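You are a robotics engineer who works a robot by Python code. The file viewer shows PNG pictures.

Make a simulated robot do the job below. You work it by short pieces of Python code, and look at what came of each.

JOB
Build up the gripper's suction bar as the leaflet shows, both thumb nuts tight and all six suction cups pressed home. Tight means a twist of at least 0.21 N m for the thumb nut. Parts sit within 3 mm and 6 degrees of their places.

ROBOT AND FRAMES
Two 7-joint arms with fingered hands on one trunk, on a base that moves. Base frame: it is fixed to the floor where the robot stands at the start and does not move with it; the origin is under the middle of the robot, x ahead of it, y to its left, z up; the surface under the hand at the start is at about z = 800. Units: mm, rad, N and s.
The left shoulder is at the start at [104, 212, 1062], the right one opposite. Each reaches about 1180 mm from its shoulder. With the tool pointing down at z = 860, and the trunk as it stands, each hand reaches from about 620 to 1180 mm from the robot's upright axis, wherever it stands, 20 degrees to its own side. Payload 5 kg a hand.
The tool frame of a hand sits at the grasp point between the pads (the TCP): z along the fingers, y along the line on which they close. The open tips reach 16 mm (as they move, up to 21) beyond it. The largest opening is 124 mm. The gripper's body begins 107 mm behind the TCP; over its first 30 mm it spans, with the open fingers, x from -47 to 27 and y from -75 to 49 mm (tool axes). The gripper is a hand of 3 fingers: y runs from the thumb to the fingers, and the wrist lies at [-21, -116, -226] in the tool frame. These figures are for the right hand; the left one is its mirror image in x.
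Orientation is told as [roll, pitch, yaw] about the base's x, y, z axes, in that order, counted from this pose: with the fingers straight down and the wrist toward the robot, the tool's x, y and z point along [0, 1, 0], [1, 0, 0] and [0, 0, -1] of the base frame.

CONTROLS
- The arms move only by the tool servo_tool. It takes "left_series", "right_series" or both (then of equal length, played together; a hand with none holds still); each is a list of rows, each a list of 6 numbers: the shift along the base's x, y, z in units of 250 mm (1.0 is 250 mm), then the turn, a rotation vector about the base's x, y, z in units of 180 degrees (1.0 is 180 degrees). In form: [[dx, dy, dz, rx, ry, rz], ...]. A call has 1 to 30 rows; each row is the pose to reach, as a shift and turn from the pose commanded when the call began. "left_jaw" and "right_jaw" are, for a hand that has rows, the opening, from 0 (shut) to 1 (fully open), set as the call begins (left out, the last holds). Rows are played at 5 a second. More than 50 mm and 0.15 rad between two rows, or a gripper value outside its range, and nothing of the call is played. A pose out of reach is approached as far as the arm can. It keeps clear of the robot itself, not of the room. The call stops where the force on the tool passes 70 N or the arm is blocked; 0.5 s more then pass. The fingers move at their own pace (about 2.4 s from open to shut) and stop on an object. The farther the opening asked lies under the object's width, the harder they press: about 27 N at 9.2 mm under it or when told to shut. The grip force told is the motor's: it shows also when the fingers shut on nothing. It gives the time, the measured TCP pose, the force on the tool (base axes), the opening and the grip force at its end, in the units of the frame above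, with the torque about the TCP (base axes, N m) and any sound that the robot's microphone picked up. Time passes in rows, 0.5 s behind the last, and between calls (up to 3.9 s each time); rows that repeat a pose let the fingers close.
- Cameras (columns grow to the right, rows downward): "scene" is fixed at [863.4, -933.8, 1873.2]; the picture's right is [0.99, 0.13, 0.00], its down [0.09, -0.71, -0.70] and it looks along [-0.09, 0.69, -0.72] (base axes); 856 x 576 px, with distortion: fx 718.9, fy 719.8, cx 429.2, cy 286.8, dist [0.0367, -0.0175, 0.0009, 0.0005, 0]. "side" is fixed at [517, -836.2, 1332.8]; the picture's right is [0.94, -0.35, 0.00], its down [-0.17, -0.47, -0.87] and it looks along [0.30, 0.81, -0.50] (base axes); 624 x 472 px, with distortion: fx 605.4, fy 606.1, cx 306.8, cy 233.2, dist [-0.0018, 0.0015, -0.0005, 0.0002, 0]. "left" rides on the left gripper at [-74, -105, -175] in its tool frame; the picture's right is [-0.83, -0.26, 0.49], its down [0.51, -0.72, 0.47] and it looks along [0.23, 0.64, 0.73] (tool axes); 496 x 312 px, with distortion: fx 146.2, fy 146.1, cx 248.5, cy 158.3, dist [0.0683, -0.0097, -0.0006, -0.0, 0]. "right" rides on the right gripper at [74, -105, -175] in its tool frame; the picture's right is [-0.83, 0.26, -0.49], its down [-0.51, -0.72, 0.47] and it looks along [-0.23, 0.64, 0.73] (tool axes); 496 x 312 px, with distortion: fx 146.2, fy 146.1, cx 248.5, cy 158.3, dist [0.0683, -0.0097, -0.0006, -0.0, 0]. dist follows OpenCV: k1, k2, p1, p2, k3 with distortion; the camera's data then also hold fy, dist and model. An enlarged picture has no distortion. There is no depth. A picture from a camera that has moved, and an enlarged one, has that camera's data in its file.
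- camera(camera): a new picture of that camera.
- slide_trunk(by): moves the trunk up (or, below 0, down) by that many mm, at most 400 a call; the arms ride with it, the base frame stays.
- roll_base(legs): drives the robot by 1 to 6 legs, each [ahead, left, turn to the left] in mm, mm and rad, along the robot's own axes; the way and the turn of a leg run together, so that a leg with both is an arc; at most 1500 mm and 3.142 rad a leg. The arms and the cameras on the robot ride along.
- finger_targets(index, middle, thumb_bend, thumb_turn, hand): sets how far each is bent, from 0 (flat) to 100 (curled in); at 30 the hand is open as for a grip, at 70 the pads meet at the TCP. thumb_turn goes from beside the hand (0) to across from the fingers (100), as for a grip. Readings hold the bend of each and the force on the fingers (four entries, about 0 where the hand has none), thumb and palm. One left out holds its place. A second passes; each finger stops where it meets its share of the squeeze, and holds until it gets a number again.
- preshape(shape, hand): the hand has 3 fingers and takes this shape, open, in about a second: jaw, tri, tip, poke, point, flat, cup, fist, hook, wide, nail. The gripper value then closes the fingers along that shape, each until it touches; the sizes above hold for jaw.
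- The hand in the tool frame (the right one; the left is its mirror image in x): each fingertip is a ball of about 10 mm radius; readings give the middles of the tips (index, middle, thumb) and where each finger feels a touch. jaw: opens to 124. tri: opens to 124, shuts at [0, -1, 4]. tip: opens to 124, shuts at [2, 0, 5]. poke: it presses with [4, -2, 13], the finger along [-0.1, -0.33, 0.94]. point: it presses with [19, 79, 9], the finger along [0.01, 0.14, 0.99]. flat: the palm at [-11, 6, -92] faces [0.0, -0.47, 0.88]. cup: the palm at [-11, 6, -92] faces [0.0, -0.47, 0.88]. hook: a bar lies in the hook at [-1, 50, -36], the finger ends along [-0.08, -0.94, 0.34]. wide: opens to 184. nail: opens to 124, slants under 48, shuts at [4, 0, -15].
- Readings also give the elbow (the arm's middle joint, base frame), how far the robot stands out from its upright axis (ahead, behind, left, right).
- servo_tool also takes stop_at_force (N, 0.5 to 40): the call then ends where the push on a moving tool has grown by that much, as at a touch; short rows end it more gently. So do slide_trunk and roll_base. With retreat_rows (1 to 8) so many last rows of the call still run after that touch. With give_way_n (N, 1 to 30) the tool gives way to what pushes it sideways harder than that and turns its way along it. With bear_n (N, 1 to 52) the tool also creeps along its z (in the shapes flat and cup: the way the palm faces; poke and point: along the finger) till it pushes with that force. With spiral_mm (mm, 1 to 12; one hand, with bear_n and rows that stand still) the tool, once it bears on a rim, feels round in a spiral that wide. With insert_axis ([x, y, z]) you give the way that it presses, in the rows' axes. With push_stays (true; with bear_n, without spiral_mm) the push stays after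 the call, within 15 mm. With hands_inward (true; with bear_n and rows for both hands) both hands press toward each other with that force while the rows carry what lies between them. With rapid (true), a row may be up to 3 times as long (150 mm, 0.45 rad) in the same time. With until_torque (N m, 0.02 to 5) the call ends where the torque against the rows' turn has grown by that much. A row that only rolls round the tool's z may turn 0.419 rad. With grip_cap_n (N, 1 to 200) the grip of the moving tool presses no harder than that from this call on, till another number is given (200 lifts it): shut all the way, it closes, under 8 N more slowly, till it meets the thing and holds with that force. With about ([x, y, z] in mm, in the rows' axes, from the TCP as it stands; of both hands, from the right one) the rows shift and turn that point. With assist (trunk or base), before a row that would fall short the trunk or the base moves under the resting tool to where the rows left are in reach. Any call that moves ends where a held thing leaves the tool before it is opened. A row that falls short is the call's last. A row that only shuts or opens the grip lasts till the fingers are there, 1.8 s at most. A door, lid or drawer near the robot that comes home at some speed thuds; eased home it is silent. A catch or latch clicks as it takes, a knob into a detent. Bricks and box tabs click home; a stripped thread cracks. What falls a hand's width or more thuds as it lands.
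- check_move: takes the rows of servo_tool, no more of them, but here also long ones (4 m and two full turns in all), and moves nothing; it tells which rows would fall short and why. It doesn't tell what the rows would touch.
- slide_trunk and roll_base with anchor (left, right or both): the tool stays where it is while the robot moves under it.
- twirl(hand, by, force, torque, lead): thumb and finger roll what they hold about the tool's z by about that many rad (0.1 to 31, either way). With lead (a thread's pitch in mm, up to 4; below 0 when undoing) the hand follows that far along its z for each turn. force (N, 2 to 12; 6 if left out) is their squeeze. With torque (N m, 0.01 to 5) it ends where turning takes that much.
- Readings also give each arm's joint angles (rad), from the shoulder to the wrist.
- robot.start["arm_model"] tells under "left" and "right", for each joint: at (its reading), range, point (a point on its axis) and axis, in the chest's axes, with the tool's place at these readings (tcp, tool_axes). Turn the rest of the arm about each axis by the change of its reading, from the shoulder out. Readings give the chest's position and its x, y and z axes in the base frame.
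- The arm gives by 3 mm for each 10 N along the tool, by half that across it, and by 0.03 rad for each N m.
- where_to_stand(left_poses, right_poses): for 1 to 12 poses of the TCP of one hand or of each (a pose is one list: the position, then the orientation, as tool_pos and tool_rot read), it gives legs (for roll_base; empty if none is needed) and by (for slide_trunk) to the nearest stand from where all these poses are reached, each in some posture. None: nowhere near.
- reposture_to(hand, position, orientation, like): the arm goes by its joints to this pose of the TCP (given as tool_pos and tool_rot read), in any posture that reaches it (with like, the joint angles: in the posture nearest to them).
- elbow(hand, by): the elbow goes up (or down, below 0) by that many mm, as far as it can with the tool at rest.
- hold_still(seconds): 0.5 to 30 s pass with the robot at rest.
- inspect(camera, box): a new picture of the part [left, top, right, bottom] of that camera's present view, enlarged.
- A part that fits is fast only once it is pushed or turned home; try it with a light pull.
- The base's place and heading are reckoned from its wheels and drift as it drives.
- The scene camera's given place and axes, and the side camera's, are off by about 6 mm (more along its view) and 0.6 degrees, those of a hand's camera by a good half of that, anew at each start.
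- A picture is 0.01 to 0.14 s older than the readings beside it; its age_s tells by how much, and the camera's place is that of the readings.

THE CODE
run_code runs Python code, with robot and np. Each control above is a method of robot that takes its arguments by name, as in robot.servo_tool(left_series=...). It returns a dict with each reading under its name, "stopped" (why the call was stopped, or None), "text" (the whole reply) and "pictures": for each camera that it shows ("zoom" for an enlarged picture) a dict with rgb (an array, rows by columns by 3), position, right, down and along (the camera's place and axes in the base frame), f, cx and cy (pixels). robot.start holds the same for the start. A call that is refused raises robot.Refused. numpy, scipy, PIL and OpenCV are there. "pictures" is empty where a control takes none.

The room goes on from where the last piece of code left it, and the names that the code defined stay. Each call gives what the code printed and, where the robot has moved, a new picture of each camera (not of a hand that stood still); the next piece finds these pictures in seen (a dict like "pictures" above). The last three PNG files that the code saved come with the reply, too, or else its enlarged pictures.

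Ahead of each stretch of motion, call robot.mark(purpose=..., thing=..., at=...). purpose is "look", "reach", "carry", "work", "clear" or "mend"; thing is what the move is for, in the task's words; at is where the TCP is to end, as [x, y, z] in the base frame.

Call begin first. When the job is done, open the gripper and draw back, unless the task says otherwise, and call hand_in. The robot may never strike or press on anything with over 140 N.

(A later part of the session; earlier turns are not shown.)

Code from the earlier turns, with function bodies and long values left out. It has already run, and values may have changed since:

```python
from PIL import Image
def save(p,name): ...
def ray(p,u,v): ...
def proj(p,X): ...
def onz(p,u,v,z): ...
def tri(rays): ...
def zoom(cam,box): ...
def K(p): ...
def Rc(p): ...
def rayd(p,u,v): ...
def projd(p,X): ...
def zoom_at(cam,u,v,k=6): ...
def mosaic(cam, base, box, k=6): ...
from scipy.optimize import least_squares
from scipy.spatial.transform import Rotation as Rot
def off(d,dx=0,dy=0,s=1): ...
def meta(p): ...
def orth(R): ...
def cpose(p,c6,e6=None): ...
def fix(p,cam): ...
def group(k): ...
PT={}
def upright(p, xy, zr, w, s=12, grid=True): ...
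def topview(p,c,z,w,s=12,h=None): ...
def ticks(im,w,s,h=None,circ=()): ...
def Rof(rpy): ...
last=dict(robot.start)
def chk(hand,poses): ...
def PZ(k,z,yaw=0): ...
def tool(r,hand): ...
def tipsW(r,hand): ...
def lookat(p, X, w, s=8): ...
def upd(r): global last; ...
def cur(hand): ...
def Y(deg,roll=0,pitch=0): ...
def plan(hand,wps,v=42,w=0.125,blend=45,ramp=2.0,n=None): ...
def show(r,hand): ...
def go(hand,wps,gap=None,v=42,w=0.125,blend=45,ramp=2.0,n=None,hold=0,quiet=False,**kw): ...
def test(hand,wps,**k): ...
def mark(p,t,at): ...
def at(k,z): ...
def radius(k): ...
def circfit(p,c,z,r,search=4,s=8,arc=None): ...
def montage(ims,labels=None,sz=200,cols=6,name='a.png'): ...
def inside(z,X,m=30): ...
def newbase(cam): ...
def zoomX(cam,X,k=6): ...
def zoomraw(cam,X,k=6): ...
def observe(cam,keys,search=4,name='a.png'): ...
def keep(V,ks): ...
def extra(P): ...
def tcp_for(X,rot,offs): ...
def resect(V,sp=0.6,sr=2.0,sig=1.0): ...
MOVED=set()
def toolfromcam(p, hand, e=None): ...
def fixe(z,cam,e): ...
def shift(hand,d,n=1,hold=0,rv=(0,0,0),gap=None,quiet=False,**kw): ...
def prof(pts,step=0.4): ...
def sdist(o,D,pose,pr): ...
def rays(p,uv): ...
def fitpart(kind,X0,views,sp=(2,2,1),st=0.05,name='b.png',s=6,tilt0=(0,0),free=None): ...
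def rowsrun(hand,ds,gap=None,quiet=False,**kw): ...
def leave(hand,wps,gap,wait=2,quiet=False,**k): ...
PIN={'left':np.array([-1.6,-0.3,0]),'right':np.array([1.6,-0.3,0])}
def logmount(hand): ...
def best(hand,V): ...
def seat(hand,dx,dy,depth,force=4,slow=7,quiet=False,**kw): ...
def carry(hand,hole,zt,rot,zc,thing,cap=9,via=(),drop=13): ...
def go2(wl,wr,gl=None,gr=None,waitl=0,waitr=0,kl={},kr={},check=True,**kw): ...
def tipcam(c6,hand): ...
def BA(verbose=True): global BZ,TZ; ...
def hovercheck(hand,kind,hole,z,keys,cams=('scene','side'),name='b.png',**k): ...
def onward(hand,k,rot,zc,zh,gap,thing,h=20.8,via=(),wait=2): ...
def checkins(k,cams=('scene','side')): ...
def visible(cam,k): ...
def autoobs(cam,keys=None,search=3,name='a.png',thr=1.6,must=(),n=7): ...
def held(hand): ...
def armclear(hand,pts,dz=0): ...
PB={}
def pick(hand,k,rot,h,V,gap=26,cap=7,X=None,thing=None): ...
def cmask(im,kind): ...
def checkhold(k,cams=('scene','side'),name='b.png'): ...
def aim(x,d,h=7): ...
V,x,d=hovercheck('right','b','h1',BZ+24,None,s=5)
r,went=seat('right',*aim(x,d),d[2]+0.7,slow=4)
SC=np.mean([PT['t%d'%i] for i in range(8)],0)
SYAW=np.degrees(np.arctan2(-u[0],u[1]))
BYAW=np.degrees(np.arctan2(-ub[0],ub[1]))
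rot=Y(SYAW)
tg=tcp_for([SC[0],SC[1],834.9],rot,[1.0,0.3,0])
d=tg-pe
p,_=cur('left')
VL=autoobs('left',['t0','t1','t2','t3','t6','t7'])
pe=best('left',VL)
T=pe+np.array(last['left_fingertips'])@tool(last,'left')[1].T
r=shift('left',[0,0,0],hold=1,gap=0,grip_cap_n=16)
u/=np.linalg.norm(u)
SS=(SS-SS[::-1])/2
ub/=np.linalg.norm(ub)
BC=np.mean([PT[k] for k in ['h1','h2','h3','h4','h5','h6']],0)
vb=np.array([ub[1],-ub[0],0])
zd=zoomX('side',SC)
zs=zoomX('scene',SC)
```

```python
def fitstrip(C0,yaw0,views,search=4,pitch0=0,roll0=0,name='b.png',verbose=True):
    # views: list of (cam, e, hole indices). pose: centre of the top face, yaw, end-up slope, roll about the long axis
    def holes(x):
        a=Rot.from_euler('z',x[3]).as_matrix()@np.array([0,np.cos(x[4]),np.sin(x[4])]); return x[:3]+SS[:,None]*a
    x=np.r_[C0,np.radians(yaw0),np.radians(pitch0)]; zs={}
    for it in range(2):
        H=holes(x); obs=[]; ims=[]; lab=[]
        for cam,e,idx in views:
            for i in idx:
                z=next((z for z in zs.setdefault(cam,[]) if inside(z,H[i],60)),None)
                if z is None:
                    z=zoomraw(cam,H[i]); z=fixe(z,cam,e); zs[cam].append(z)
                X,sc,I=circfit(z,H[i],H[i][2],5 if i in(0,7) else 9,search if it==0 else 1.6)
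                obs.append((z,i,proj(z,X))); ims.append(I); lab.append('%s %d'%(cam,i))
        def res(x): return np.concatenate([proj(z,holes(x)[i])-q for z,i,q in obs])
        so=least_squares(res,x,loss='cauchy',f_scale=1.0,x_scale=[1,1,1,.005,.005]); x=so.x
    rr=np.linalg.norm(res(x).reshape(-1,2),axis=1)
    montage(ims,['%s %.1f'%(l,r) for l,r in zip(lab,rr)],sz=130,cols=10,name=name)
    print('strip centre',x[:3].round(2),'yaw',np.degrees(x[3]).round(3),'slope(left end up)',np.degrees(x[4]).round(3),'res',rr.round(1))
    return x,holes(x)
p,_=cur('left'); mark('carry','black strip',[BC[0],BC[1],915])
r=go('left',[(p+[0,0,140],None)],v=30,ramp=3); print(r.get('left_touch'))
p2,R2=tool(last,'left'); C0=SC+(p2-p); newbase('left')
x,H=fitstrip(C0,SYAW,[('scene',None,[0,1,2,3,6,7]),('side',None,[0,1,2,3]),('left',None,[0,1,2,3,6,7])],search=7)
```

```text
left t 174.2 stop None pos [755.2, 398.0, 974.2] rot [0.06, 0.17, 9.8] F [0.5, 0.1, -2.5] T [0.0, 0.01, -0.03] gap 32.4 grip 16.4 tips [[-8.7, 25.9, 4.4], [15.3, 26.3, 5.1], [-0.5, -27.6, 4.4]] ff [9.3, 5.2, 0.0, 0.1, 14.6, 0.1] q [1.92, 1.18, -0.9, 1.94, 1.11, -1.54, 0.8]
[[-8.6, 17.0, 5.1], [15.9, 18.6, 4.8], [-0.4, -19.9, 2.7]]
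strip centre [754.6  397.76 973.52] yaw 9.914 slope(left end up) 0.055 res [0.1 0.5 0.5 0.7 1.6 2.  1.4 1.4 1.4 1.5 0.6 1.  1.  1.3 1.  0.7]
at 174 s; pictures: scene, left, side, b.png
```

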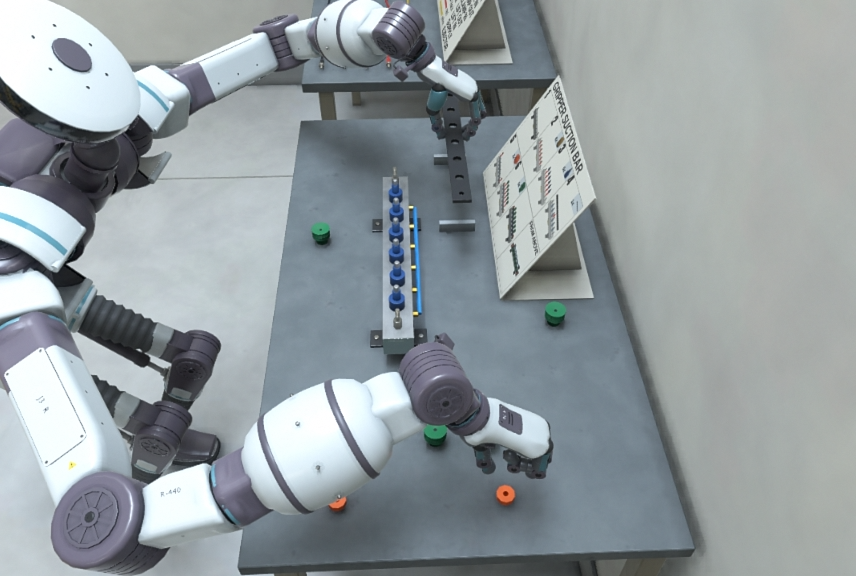

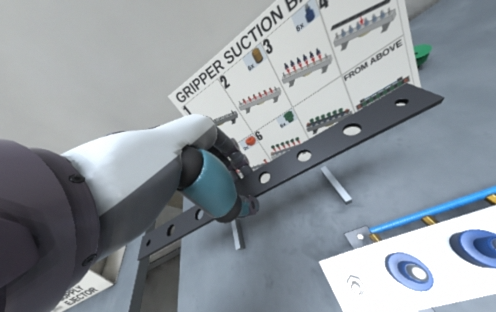

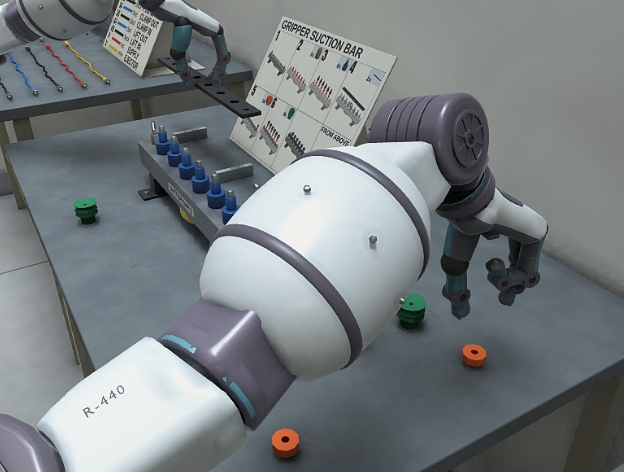

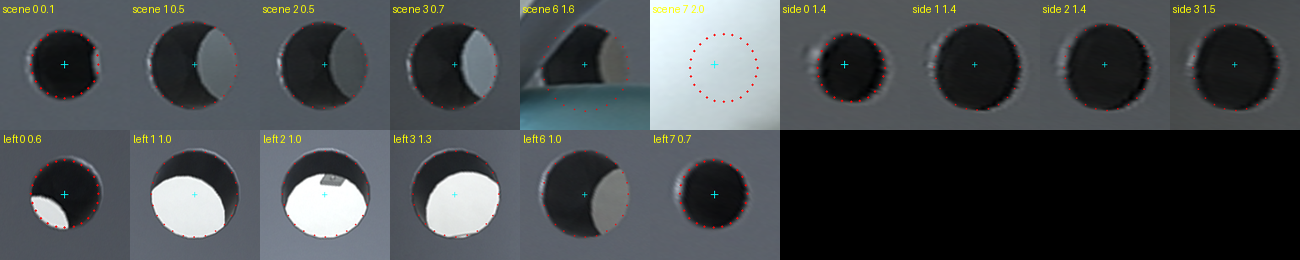

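```python
TGT=BC+0.3*vb
def strip_move(x,ztop):
    # TCP shift and turn that bring the strip to its place with its top at ztop
    p,r0=cur('left'); dR=Rot.from_euler('z',np.radians(BYAW)-x[3])*Rot.from_rotvec(-x[4]*np.array([np.cos(x[3]),np.sin(x[3]),0]))
    return np.array([TGT[0],TGT[1],ztop])+dR.apply(p-x[:3])-p,dR
d,dR=strip_move(x,951.5); p,r0=cur('left')
wp=[(p+[d[0],d[1],0],dR*r0),(p+d,dR*r0)]; print(test('left',wp,v=34,blend=20))
r=go('left',wp,v=34,blend=20,ramp=3); print(r.get('left_touch'))
VL=autoobs('left',None,n=6)
x,H=fitstrip([TGT[0],TGT[1],951.5],BYAW,[('scene',None,[0,1,2,3,6,7]),('side',None,[2,3]),('left',VL['e'],[0,1,2,3,6,7])],search=4)
def striperr(H):
    for i,k in enumerate(['sR','h1','h2','h3','h4','h5','h6','sL']):
        P=PT[k] if k[0]=='s' else PB[k]; e=H[i]-P; print(k,'along %.2f across %.2f top z %.1f'%(e@ub,e[:2]@vb[:2],H[i][2]))
ub[2]=0; striperr(H)
```

```text
every row is in reach
left t 177.3 stop None pos [671.1, 109.6, 950.9] rot [-0.06, -0.11, 9.17] F [0.4, 0.3, -1.6] T [0.02, 0.0, 0.01] gap 32.4 grip 16.0 tips [[-8.7, 25.9, 4.4], [15.3, 26.3, 5.1], [-0.5, -28.1, 4.4]] ff [9.3, 5.1, 0.0, 0.0, 14.5, 0.0] q [2.17, 0.8, -1.24, 2.22, 1.06, -1.8, 1.44]
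[[-8.7, 18.0, 4.3], [15.3, 17.7, 5.3], [-0.7, -19.6, 3.1]]
['sR [-2.7  0.1]', 'oR [0.3 1.7]', 'sL [1.5 3.1]', 'oL [0.6 1.7]', 'g2 [-0.1  1.9]', 'g5 [0.4 1.6]']
drop sR 14.1
drop sL 1.6
e [-0.25 -0.72  0.31  0.17 -2.19  1.21] res [0.4 0.4 0.1 0.2]
strip centre [669.62 109.45 950.34] yaw 9.555 slope(left end up) 0.077 res [1.1 0.2 0.3 0.7 6.4 6.1 0.8 1.2 0.1 0.6 0.7 0.6 0.7 0.4]
sR along -0.01 across -0.60 top z 950.1
h1 along 0.60 across 0.29 top z 950.1
h2 along 0.03 across -1.37 top z 950.2
h3 along -0.54 across -0.34 top z 950.3
h4 along -0.16 across -0.51 top z 950.4
h5 along -0.58 across -1.73 top z 950.5
h6 along -0.96 across -0.55 top z 950.5
sL along -0.35 across 0.07 top z 950.6
at 177 s; pictures: scene, left, side, a.png, b.png
```

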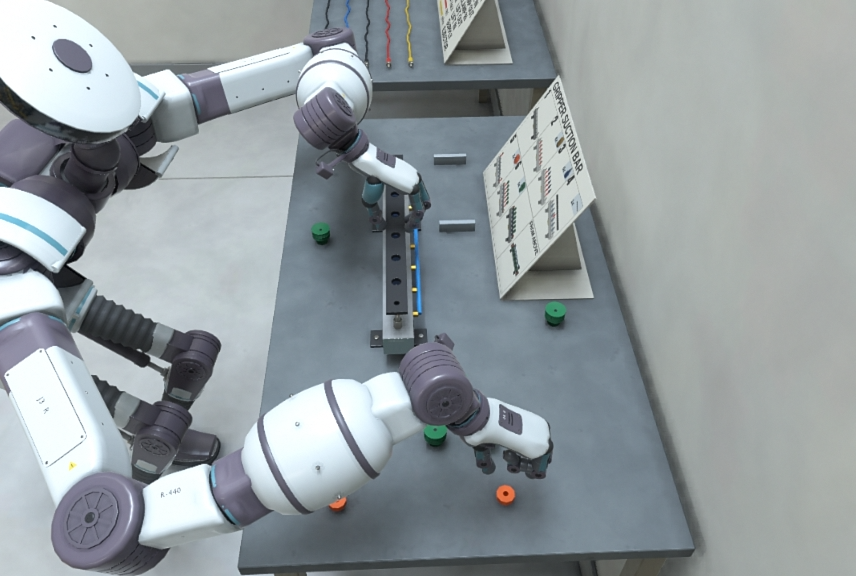

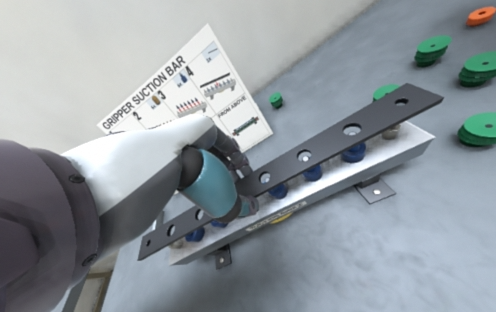

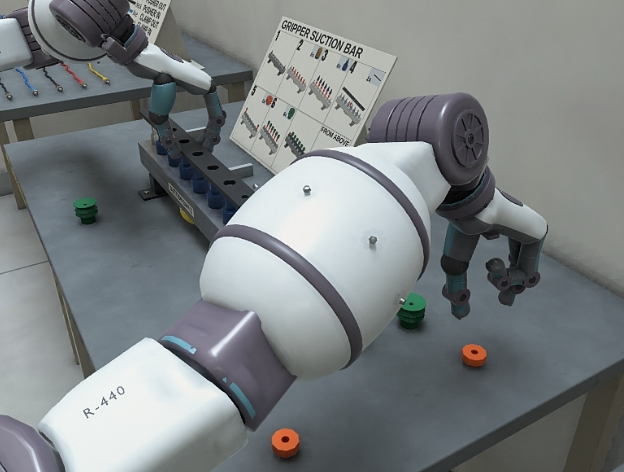

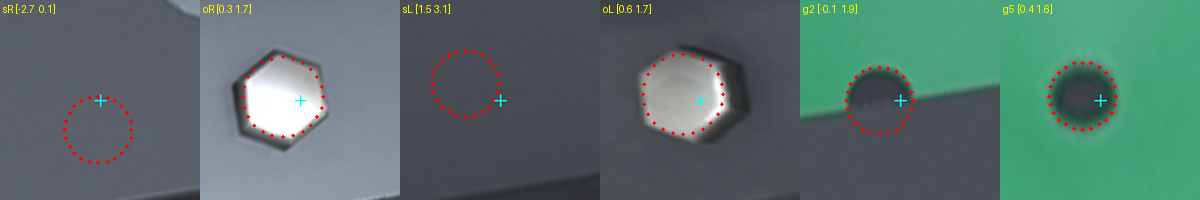

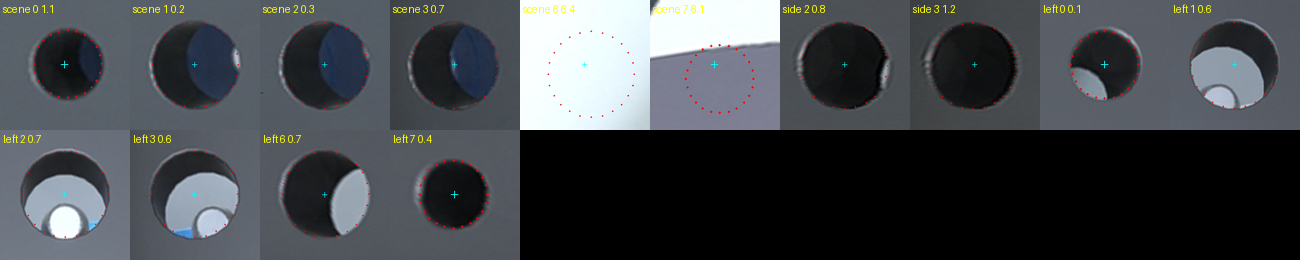

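```python
c=0.7*vb+0.2*ub
r=rowsrun('left',[(c[0],c[1],-z,0,0,np.radians(0.06)) for z in (1.5,4,7,9.5,11)],stop_at_force=3)
VL=autoobs('left',['oR','oL','g5','g1','g3'],n=6)
x,H=fitstrip(x[:3]+c+[0,0,-10],np.degrees(x[3]),[('scene',None,[0,1,2,3]),('side',None,[2,3]),('left',VL['e'],[0,1,2,3,6,7])],search=3); striperr(H)
```

```text
left t 178.8 stop None pos [670.9, 111.2, 941.4] rot [-0.17, -0.11, 9.17] F [-0.4, 0.4, -1.8] T [0.01, -0.06, -0.02] gap 32.4 grip 15.6 tips [[-8.7, 25.9, 4.4], [15.3, 26.3, 5.1], [-0.5, -28.1, 4.4]] ff [9.3, 5.2, 0.0, 0.1, 14.5, 0.0] q [2.15, 0.8, -1.24, 2.23, 1.04, -1.78, 1.44]
['oR [0.8 1.2]', 'oL [0.9 1.5]', 'g5 [1.2 1.4]']
e [-0.49 -0.53  0.12  0.52 -2.16  0.46] res [0.2 0.3 0.3]
strip centre [671.13 110.78 939.72] yaw 9.528 slope(left end up) -0.012 res [1.1 0.5 0.7 1.3 1.  1.2 0.6 1.4 0.7 0.6 0.8 0.2]
sR along 1.04 across 1.01 top z 939.8
h1 along 1.66 across 1.93 top z 939.8
h2 along 1.09 across 0.29 top z 939.7
h3 along 0.52 across 1.36 top z 939.7
h4 along 0.90 across 1.21 top z 939.7
h5 along 0.47 across 0.02 top z 939.7
h6 along 0.10 across 1.23 top z 939.7
sL along 0.71 across 1.87 top z 939.7
at 179 s; pictures: scene, left, side, a.png, b.png
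```

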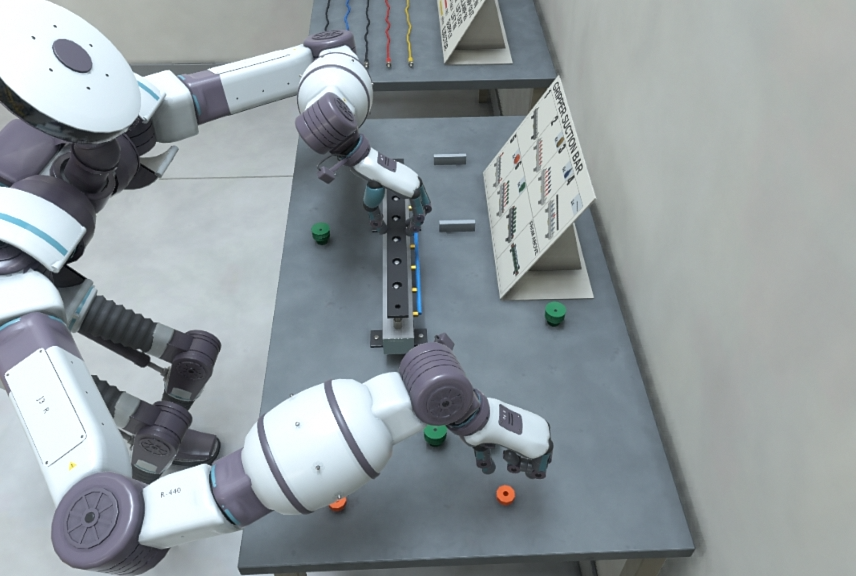

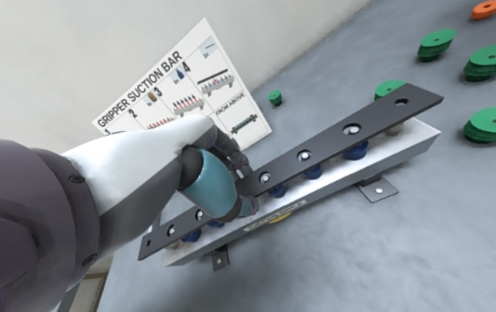

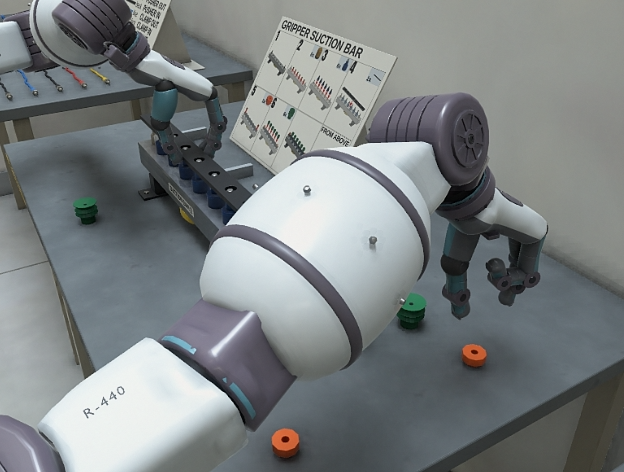

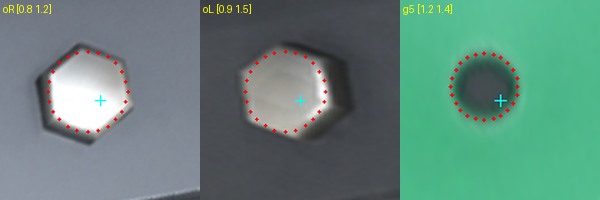

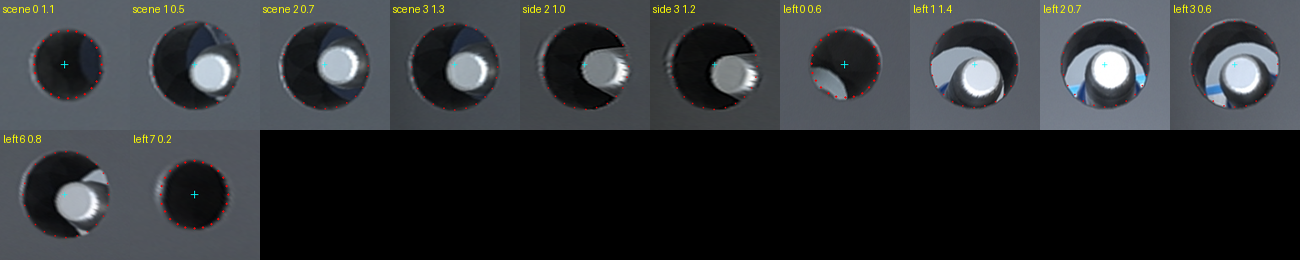

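```python
c=-1.05*vb-0.75*ub
r=rowsrun('left',[(c[0],c[1],-z,0,0,np.radians(0.12)) for z in (0.3,0.8,1.2)],stop_at_force=3)
VL=autoobs('left',['oR','oL','g5','g1','g3'],n=6,name=None or 'a.png')
x,H=fitstrip(x[:3]+c+[0,0,-1],np.degrees(x[3]),[('scene',None,[0,1,2,3]),('side',None,[2,3]),('left',VL['e'],[0,1,2,3,6,7])],search=3); striperr(H)
```

```text
left t 179.7 stop None pos [669.4, 110.5, 939.1] rot [-0.23, -0.11, 9.28] F [-0.2, -0.6, -1.5] T [-0.02, -0.05, -0.03] gap 31.0 grip 15.9 tips [[-8.6, 24.6, 5.1], [15.2, 25.7, 4.6], [0.0, -28.0, 3.9]] ff [9.1, 5.3, 0.0, 0.1, 14.7, 0.0] q [2.15, 0.8, -1.24, 2.23, 1.04, -1.79, 1.44]
['oR [-0.5 -1.1]', 'oL [-0.1 -0.3]', 'g5 [ 1.3 -1.2]']
e [ 0.55  0.48 -0.68  0.89  1.27  0.32] res [0.6 0.3 0.7]
strip centre [669.28 109.55 939.72] yaw 8.332 slope(left end up) 0.015 res [0.6 0.8 0.5 0.2 0.1 0.4 0.7 0.5 0.7 0.2 0.5 0.3]
sR along 0.19 across -5.34 top z 939.7
h1 along 0.80 across -3.34 top z 939.7
h2 along 0.21 across -3.68 top z 939.7
h3 along -0.38 across -1.32 top z 939.7
h4 along -0.01 across -0.16 top z 939.7
h5 along -0.45 across -0.06 top z 939.7
h6 along -0.84 across 2.44 top z 939.8
sL along -0.25 across 4.17 top z 939.8
at 180 s; pictures: scene, side, a.png, b.png
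```

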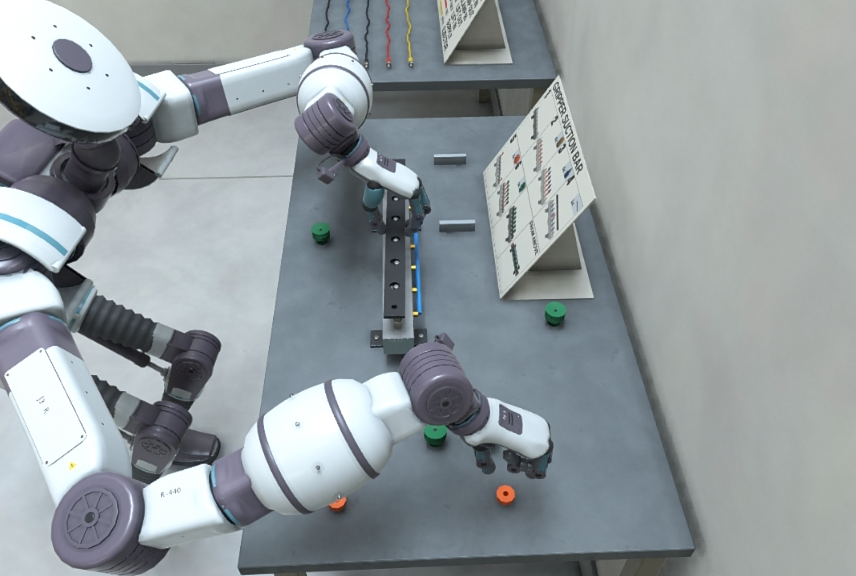

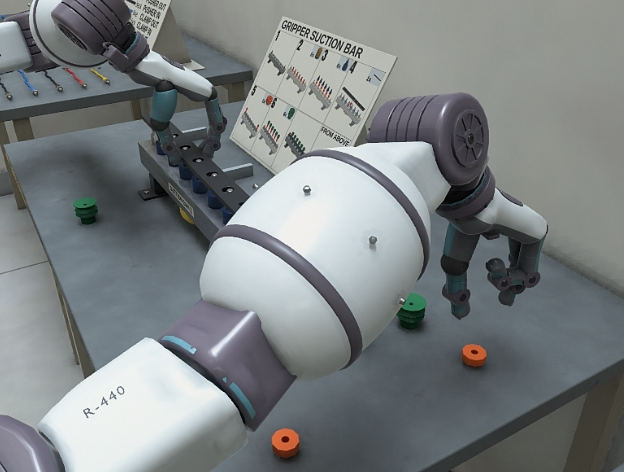

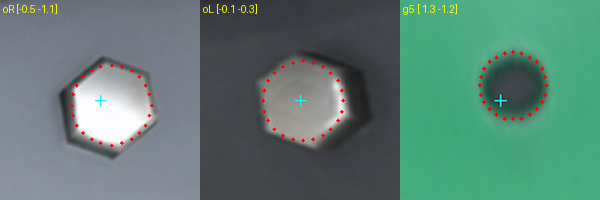

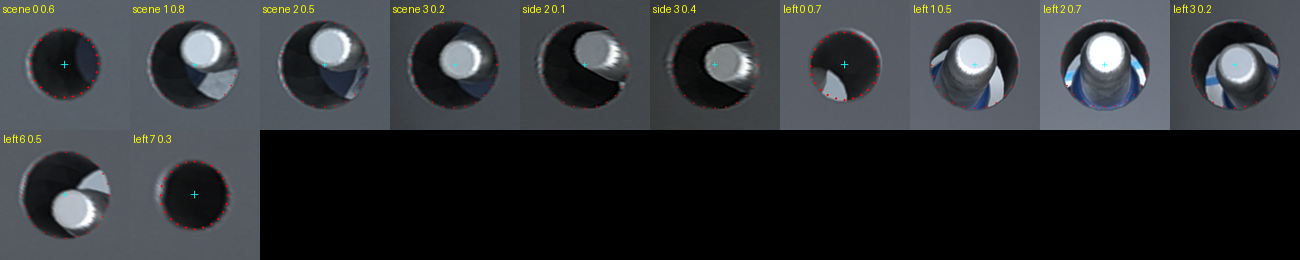

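```python
dy=np.radians(BYAW)-x[3]; c=0.65*vb+0.15*ub
r=rowsrun('left',[(c[0]*t,c[1]*t,0,0,0,dy*t) for t in (0.25,0.6,0.9,1)])
def restrip(x,c=np.zeros(3),dyaw=0,search=3):
    VL=autoobs('left',['oR','oL','g5','g1','g3'],n=6,name='c.png')
    x,H=fitstrip(x[:3]+c,np.degrees(x[3]+dyaw),[('scene',None,[0,1,2,3]),('side',None,[2,3]),('left',VL['e'],[0,1,2,3,6,7])],search=search,pitch0=np.degrees(x[4])); striperr(H)
    import os; os.remove('c.png'); return x,H
x,H=restrip(x,c,dy*0.7,4)
```

```text
left t 180.7 stop None pos [670.3, 109.6, 942.2] rot [-0.11, -0.17, 10.37] F [0.2, 1.0, -0.6] T [0.0, 0.04, -0.09] gap 31.8 grip 16.2 tips [[-8.6, 24.6, 5.1], [15.2, 25.7, 4.6], [1.9, -27.6, 2.9]] ff [9.2, 6.4, 0.1, 0.0, 15.6, 0.0] q [2.15, 0.79, -1.24, 2.23, 1.04, -1.8, 1.46]
['oR [-0.3 -0.1]', 'oL [-0.9 -0.1]', 'g5 [-1.2  0.6]']
e [ 0.17  0.07 -0.09 -1.56 -0.07 -0.76] res [0.3 0.2 0.4]
strip centre [669.5  110.97 939.57] yaw 8.847 slope(left end up) -0.06 res [1.1 0.9 0.5 0.8 1.2 1.2 0.7 1.6 1.5 0.5 0.5 0.2]
sR along 1.52 across -3.03 top z 939.8
h1 along 2.13 across -1.49 top z 939.7
h2 along 1.56 across -2.39 top z 939.7
h3 along 0.98 across -0.59 top z 939.6
h4 along 1.36 across 0.01 top z 939.5
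h5 along 0.92 across -0.45 top z 939.5
h6 along 0.55 across 1.49 top z 939.4
sL along 1.15 across 2.76 top z 939.4
at 181 s; pictures: scene, side, b.png
```

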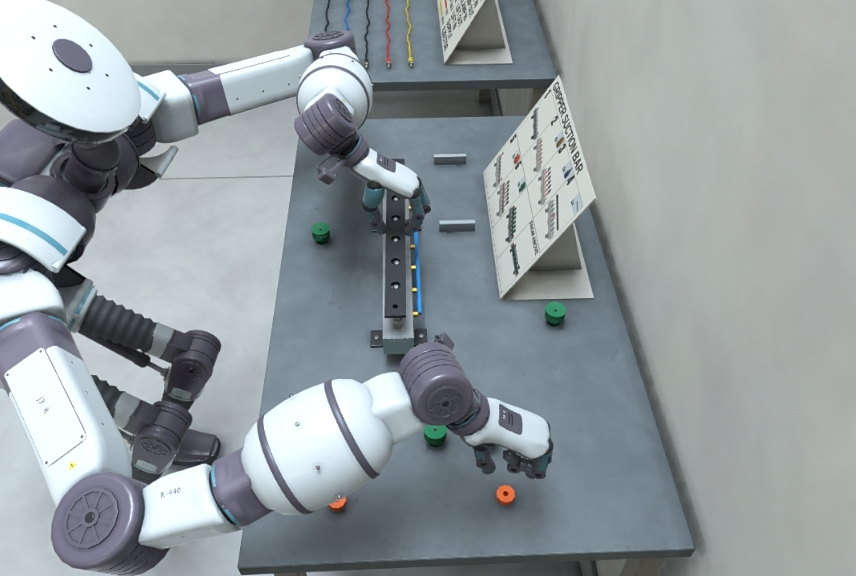

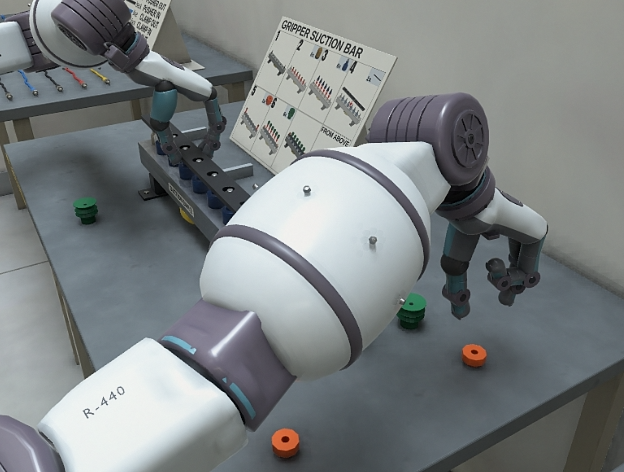

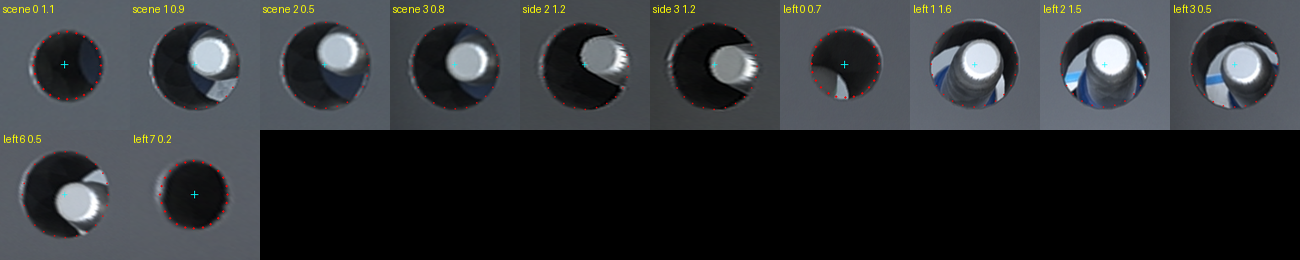

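```python
c=0.3*vb-1.0*ub
r=rowsrun('left',[(c[0]*t,c[1]*t,2.5*min(1,t*1.5),0,0,0) for t in (0.4,0.8,1)])
x,H=restrip(x,c+[0,0,1.5],np.radians(0.4),4)
```

```text
left t 181.8 stop None pos [671.7, 109.0, 941.6] rot [-0.17, -0.06, 10.71] F [1.0, -0.6, -1.7] T [0.0, -0.03, -0.05] gap 31.5 grip 16.2 tips [[-7.5, 24.8, 5.0], [15.2, 25.7, 4.6], [0.5, -28.2, 3.0]] ff [9.7, 5.2, 0.1, 0.0, 15.0, 0.1] q [2.15, 0.79, -1.24, 2.22, 1.04, -1.8, 1.47]
['oR [-0.9  1.1]', 'oL [-1.1  1.7]', 'g5 [-0.7  1.4]']
e [ 0.59 -0.4  -0.22 -1.34 -1.64  0.83] res [0.4 0.3 0.4]
strip centre [670.8  109.07 941.  ] yaw 11.109 slope(left end up) -0.236 res [0.7 0.2 0.7 0.4 1.6 1.2 0.7 2.1 0.7 1.3 0.3 0.2]
sR along -0.52 across 6.11 top z 941.9
h1 along 0.08 across 5.60 top z 941.6
h2 along -0.51 across 2.25 top z 941.4
h3 along -1.11 across 1.60 top z 941.1
h4 along -0.74 across -0.25 top z 940.9
h5 along -1.19 across -3.15 top z 940.6
h6 along -1.58 across -3.66 top z 940.4
sL along -1.00 across -4.44 top z 940.2
at 182 s; pictures: scene, side, b.png
```

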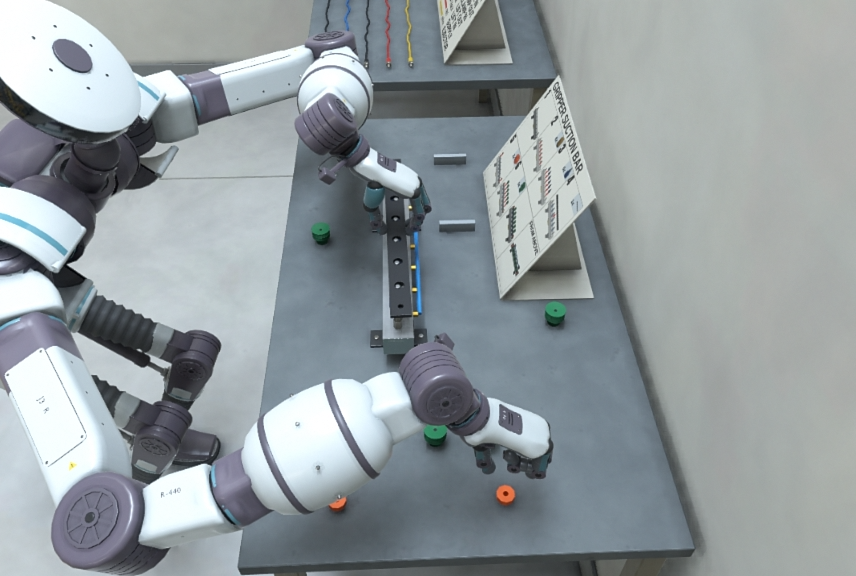

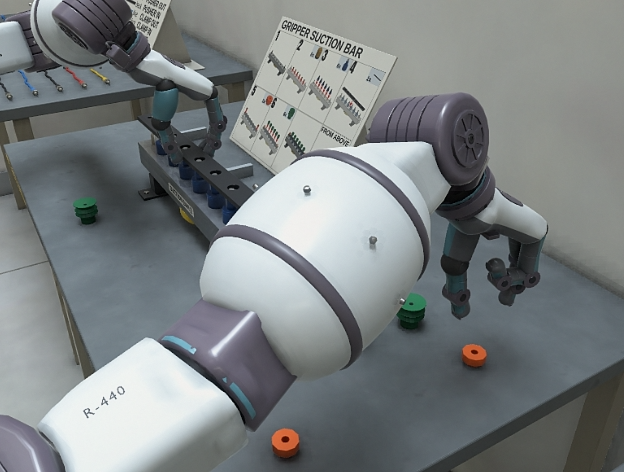

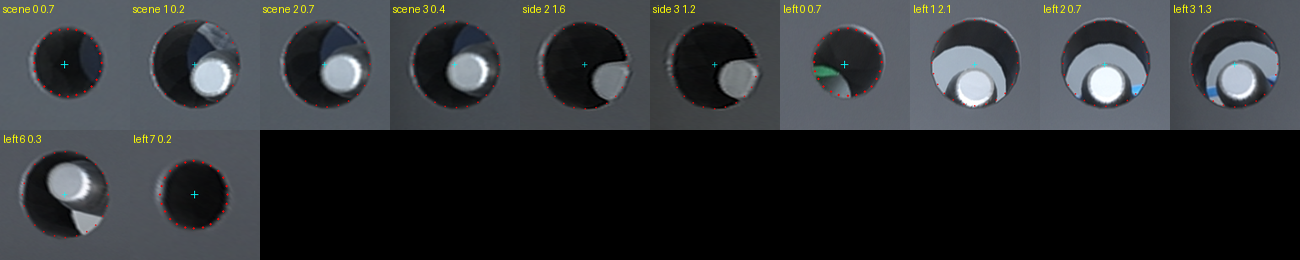

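```python
dy=np.radians(BYAW)-x[3]; c=-0.6*vb+0.6*ub; print(np.degrees(dy))
r=rowsrun('left',[(c[0]*t,c[1]*t,0.5*t,0,0,dy*t) for t in (0.25,0.6,0.9,1,1)])
x,H=restrip(x,c+[0,0,.5],dy,4)
```

```text
-1.4609301949960198
left t 183.3 stop None pos [671.0, 109.9, 942.8] rot [-0.17, -0.17, 9.57] F [-0.3, 0.6, -1.5] T [0.01, 0.03, -0.02] gap 30.8 grip 16.0 tips [[-7.5, 24.8, 5.0], [15.7, 24.8, 5.4], [-0.8, -27.8, 3.6]] ff [10.0, 4.8, 0.0, 0.0, 14.9, 0.1] q [2.15, 0.8, -1.24, 2.23, 1.04, -1.79, 1.45]
['oR [-0.7  0.1]', 'oL [-1.  -0.4]', 'g5 [-0.5  0.4]']
e [ 0.52 -0.04  0.08 -0.77 -0.03 -0.79] res [0.4 0.5 0.6]
strip centre [669.91 109.62 941.3 ] yaw 10.752 slope(left end up) 0.229 res [0.9 1.3 0.4 0.5 0.5 0.7 1.4 1.  1.8 1.1 0.9 0.1]
sR along 0.14 across 4.04 top z 940.5
h1 along 0.75 across 3.85 top z 940.7
h2 along 0.17 across 0.88 top z 940.9
h3 along -0.42 across 0.63 top z 941.2
h4 along -0.05 across -0.84 top z 941.4
h5 along -0.49 across -3.36 top z 941.7
h6 along -0.87 across -3.48 top z 941.9
sL along -0.27 across -3.94 top z 942.1
at 183 s; pictures: scene, side, b.png
```

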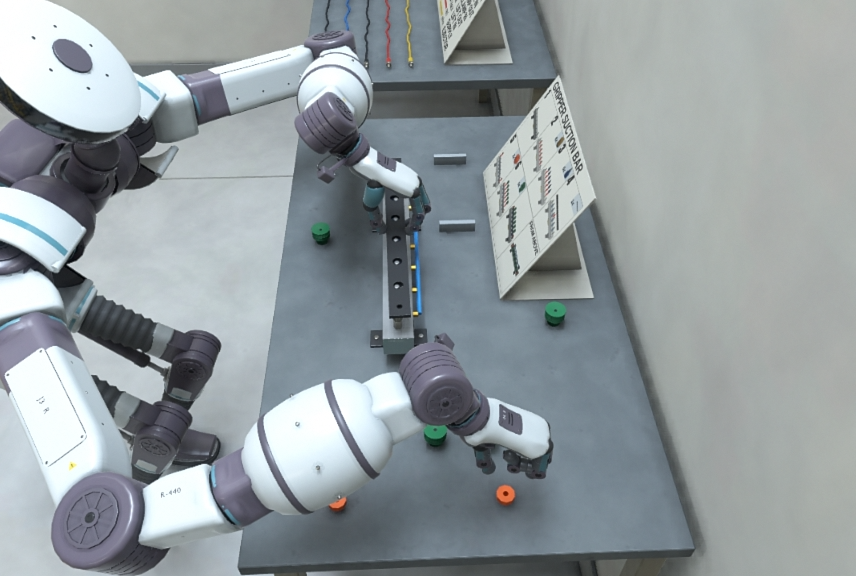

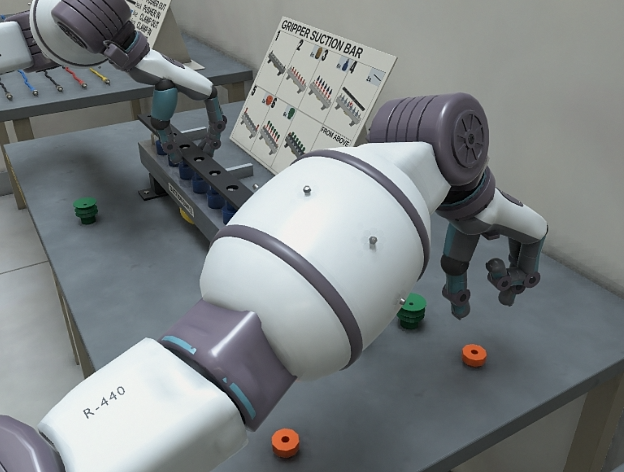

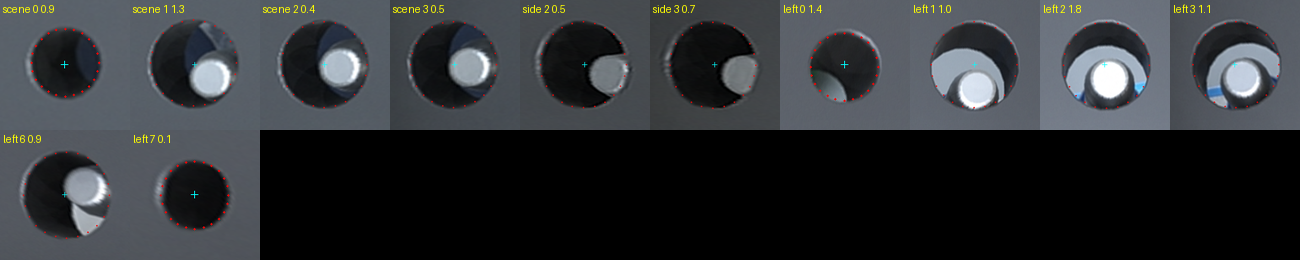

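```python
dy=np.radians(BYAW)-x[3]; c=0.2*vb; print(np.degrees(dy))
r=rowsrun('left',[(c[0]*t,c[1]*t,0,0,0,dy*t) for t in (0.25,0.6,0.9,1,1)])
x,H=restrip(x,c,dy,4)
```

```text
-1.1039537131031603
left t 184.4 stop None pos [671.1, 109.6, 942.7] rot [-0.17, -0.11, 8.42] F [-0.6, -0.3, -1.4] T [0.0, 0.01, -0.01] gap 30.8 grip 16.6 tips [[-8.6, 25.0, 4.4], [15.7, 24.8, 5.4], [-0.8, -27.8, 3.6]] ff [9.7, 5.8, 0.1, 0.0, 15.5, 0.0] q [2.15, 0.8, -1.24, 2.23, 1.04, -1.78, 1.43]
['oR [-0.6 -0.2]', 'oL [-0.9  0. ]', 'g5 [-0.4  0.2]', 'g3 [-0.2 -0.4]']
e [ 0.52 -0.01 -0.33 -0.71  0.42 -0.55] res [0.2 0.2 0.3 0.2]
strip centre [670.19 109.17 941.4 ] yaw 8.756 slope(left end up) 0.157 res [0.7 0.1 0.3 0.2 0.4 0.6 0.4 0.5 0.6 0.6 0.6 0.2]
sR along -0.36 across -2.97 top z 940.8
h1 along 0.25 across -1.35 top z 941.0
h2 along -0.33 across -2.15 top z 941.1
h3 along -0.90 across -0.25 top z 941.3
h4 along -0.53 across 0.44 top z 941.5
h5 along -0.96 across 0.08 top z 941.7
h6 along -1.34 across 2.13 top z 941.8
sL along -0.74 across 3.47 top z 942.0
at 184 s; pictures: scene, side, b.png
```

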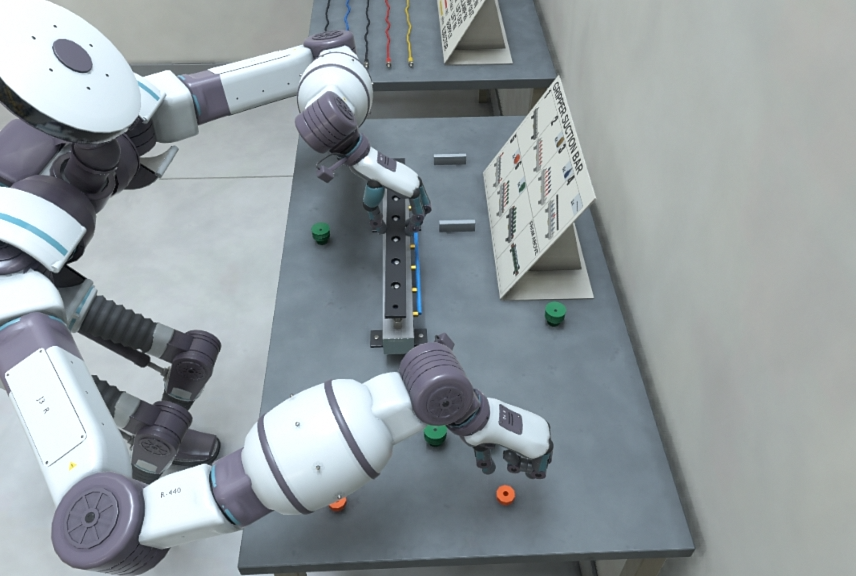

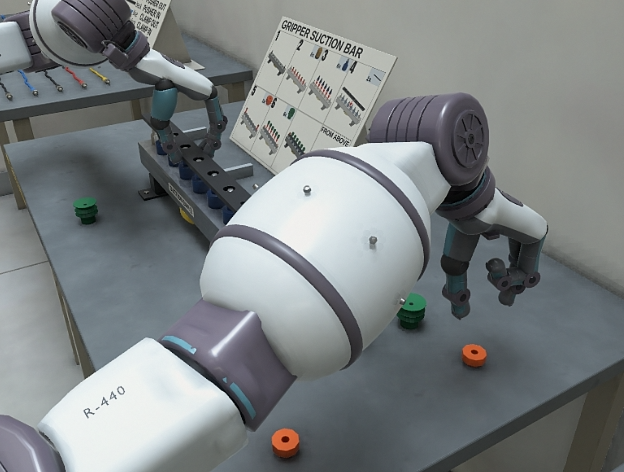

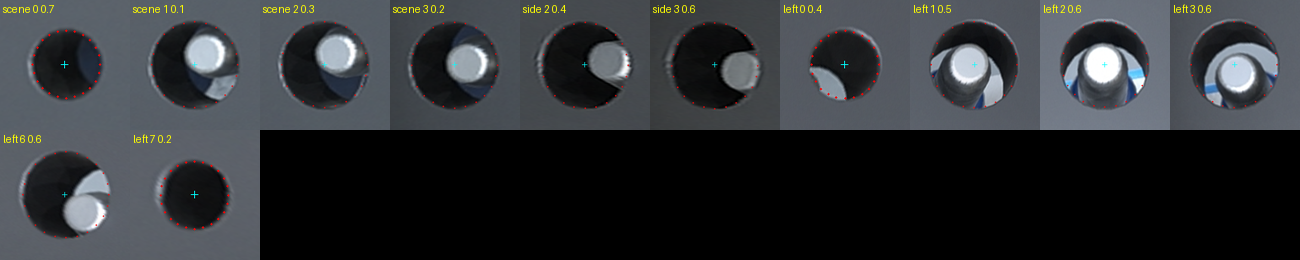

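```python
def quick(x):
    x2,H=fitstrip(x[:3],np.degrees(x[3]),[('scene',None,[0,1,2,3]),('side',None,[2,3])],search=6,pitch0=np.degrees(x[4]),name='b.png'); return x2
for i in range(2):
    r=upd(robot.hold_still(seconds=0.6)); show(r,'left'); x=quick(x)
```

```text
left t 185.0 stop None pos [671.1, 109.7, 942.7] rot [-0.17, -0.11, 8.42] F [0.1, 0.0, -1.4] T [-0.02, -0.04, 0.0] gap 30.8 grip 15.9 tips [[-8.6, 25.0, 4.4], [15.7, 24.8, 5.4], [-0.8, -27.8, 3.6]] ff [9.8, 5.7, 0.1, 0.0, 15.5, 0.0] q [2.15, 0.8, -1.24, 2.23, 1.04, -1.78, 1.43]
strip centre [669.95 109.26 941.36] yaw 8.765 slope(left end up) 0.239 res [0.2 0.3 0.2 0.2 0.1 0.2]
left t 185.6 stop None pos [671.1, 109.7, 942.7] rot [-0.17, -0.11, 8.42] F [-0.9, -0.9, -1.2] T [0.03, 0.03, 0.01] gap 30.8 grip 16.2 tips [[-8.6, 25.0, 4.4], [15.7, 24.8, 5.4], [-0.8, -27.8, 3.6]] ff [9.7, 5.8, 0.0, 0.0, 15.5, 0.0] q [2.15, 0.8, -1.24, 2.23, 1.04, -1.78, 1.43]
strip centre [670.   109.39 941.34] yaw 8.748 slope(left end up) 0.26 res [0.3 0.2 0.3 0.1 0.2 0.2]
at 186 s; pictures: scene, side, b.png
```

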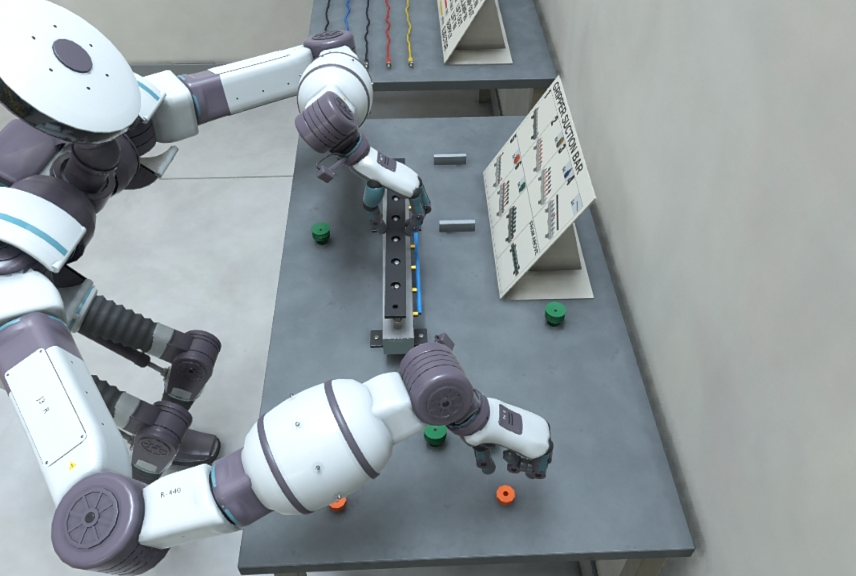

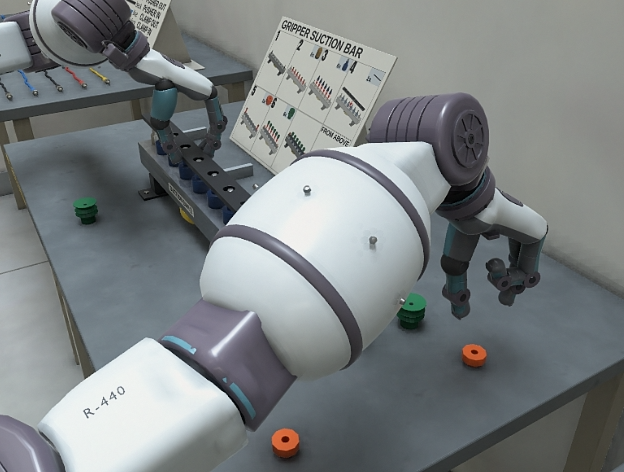

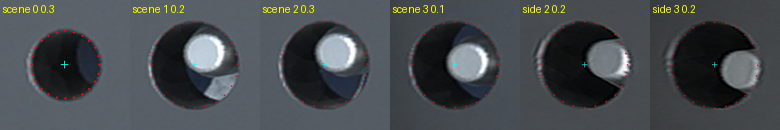

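```python
dy=np.radians(0.85); c=0.35*ub
r=rowsrun('left',[(c[0]*t,c[1]*t,0,0,0,dy*t) for t in (0.15,0.4,0.65,0.9,1,1)])
x,H=restrip(x,c,dy,4)
```

```text
left t 186.9 stop None pos [670.7, 111.7, 942.8] rot [0.0, -0.06, 8.94] F [0.6, -0.7, -1.9] T [-0.02, -0.02, -0.01] gap 30.8 grip 16.1 tips [[-8.6, 25.0, 4.4], [15.7, 24.8, 5.4], [-0.8, -27.8, 3.6]] ff [9.7, 5.8, 0.0, 0.0, 15.5, 0.0] q [2.15, 0.8, -1.24, 2.23, 1.04, -1.79, 1.44]
['oR [-1.1 -0.5]', 'oL [-0.9 -0.5]', 'g5 [-0.8 -0.5]']
e [ 0.69  0.21 -0.14 -0.49  1.03  0.1 ] res [0.5 0.1 0.5]
strip centre [670.02 110.17 941.82] yaw 9.214 slope(left end up) 0.222 res [0.5 0.5 0.4 0.5 0.1 0.4 0.4 0.7 0.6 0.1 0.8 0.2]
sR along 0.64 across -1.32 top z 941.0
h1 along 1.25 across -0.12 top z 941.2
h2 along 0.68 across -1.42 top z 941.5
h3 along 0.11 across -0.01 top z 941.7
h4 along 0.49 across 0.19 top z 941.9
h5 along 0.06 across -0.67 top z 942.2
h6 along -0.32 across 0.88 top z 942.4
sL along 0.29 across 1.81 top z 942.6
at 187 s; pictures: scene, side, b.png
```

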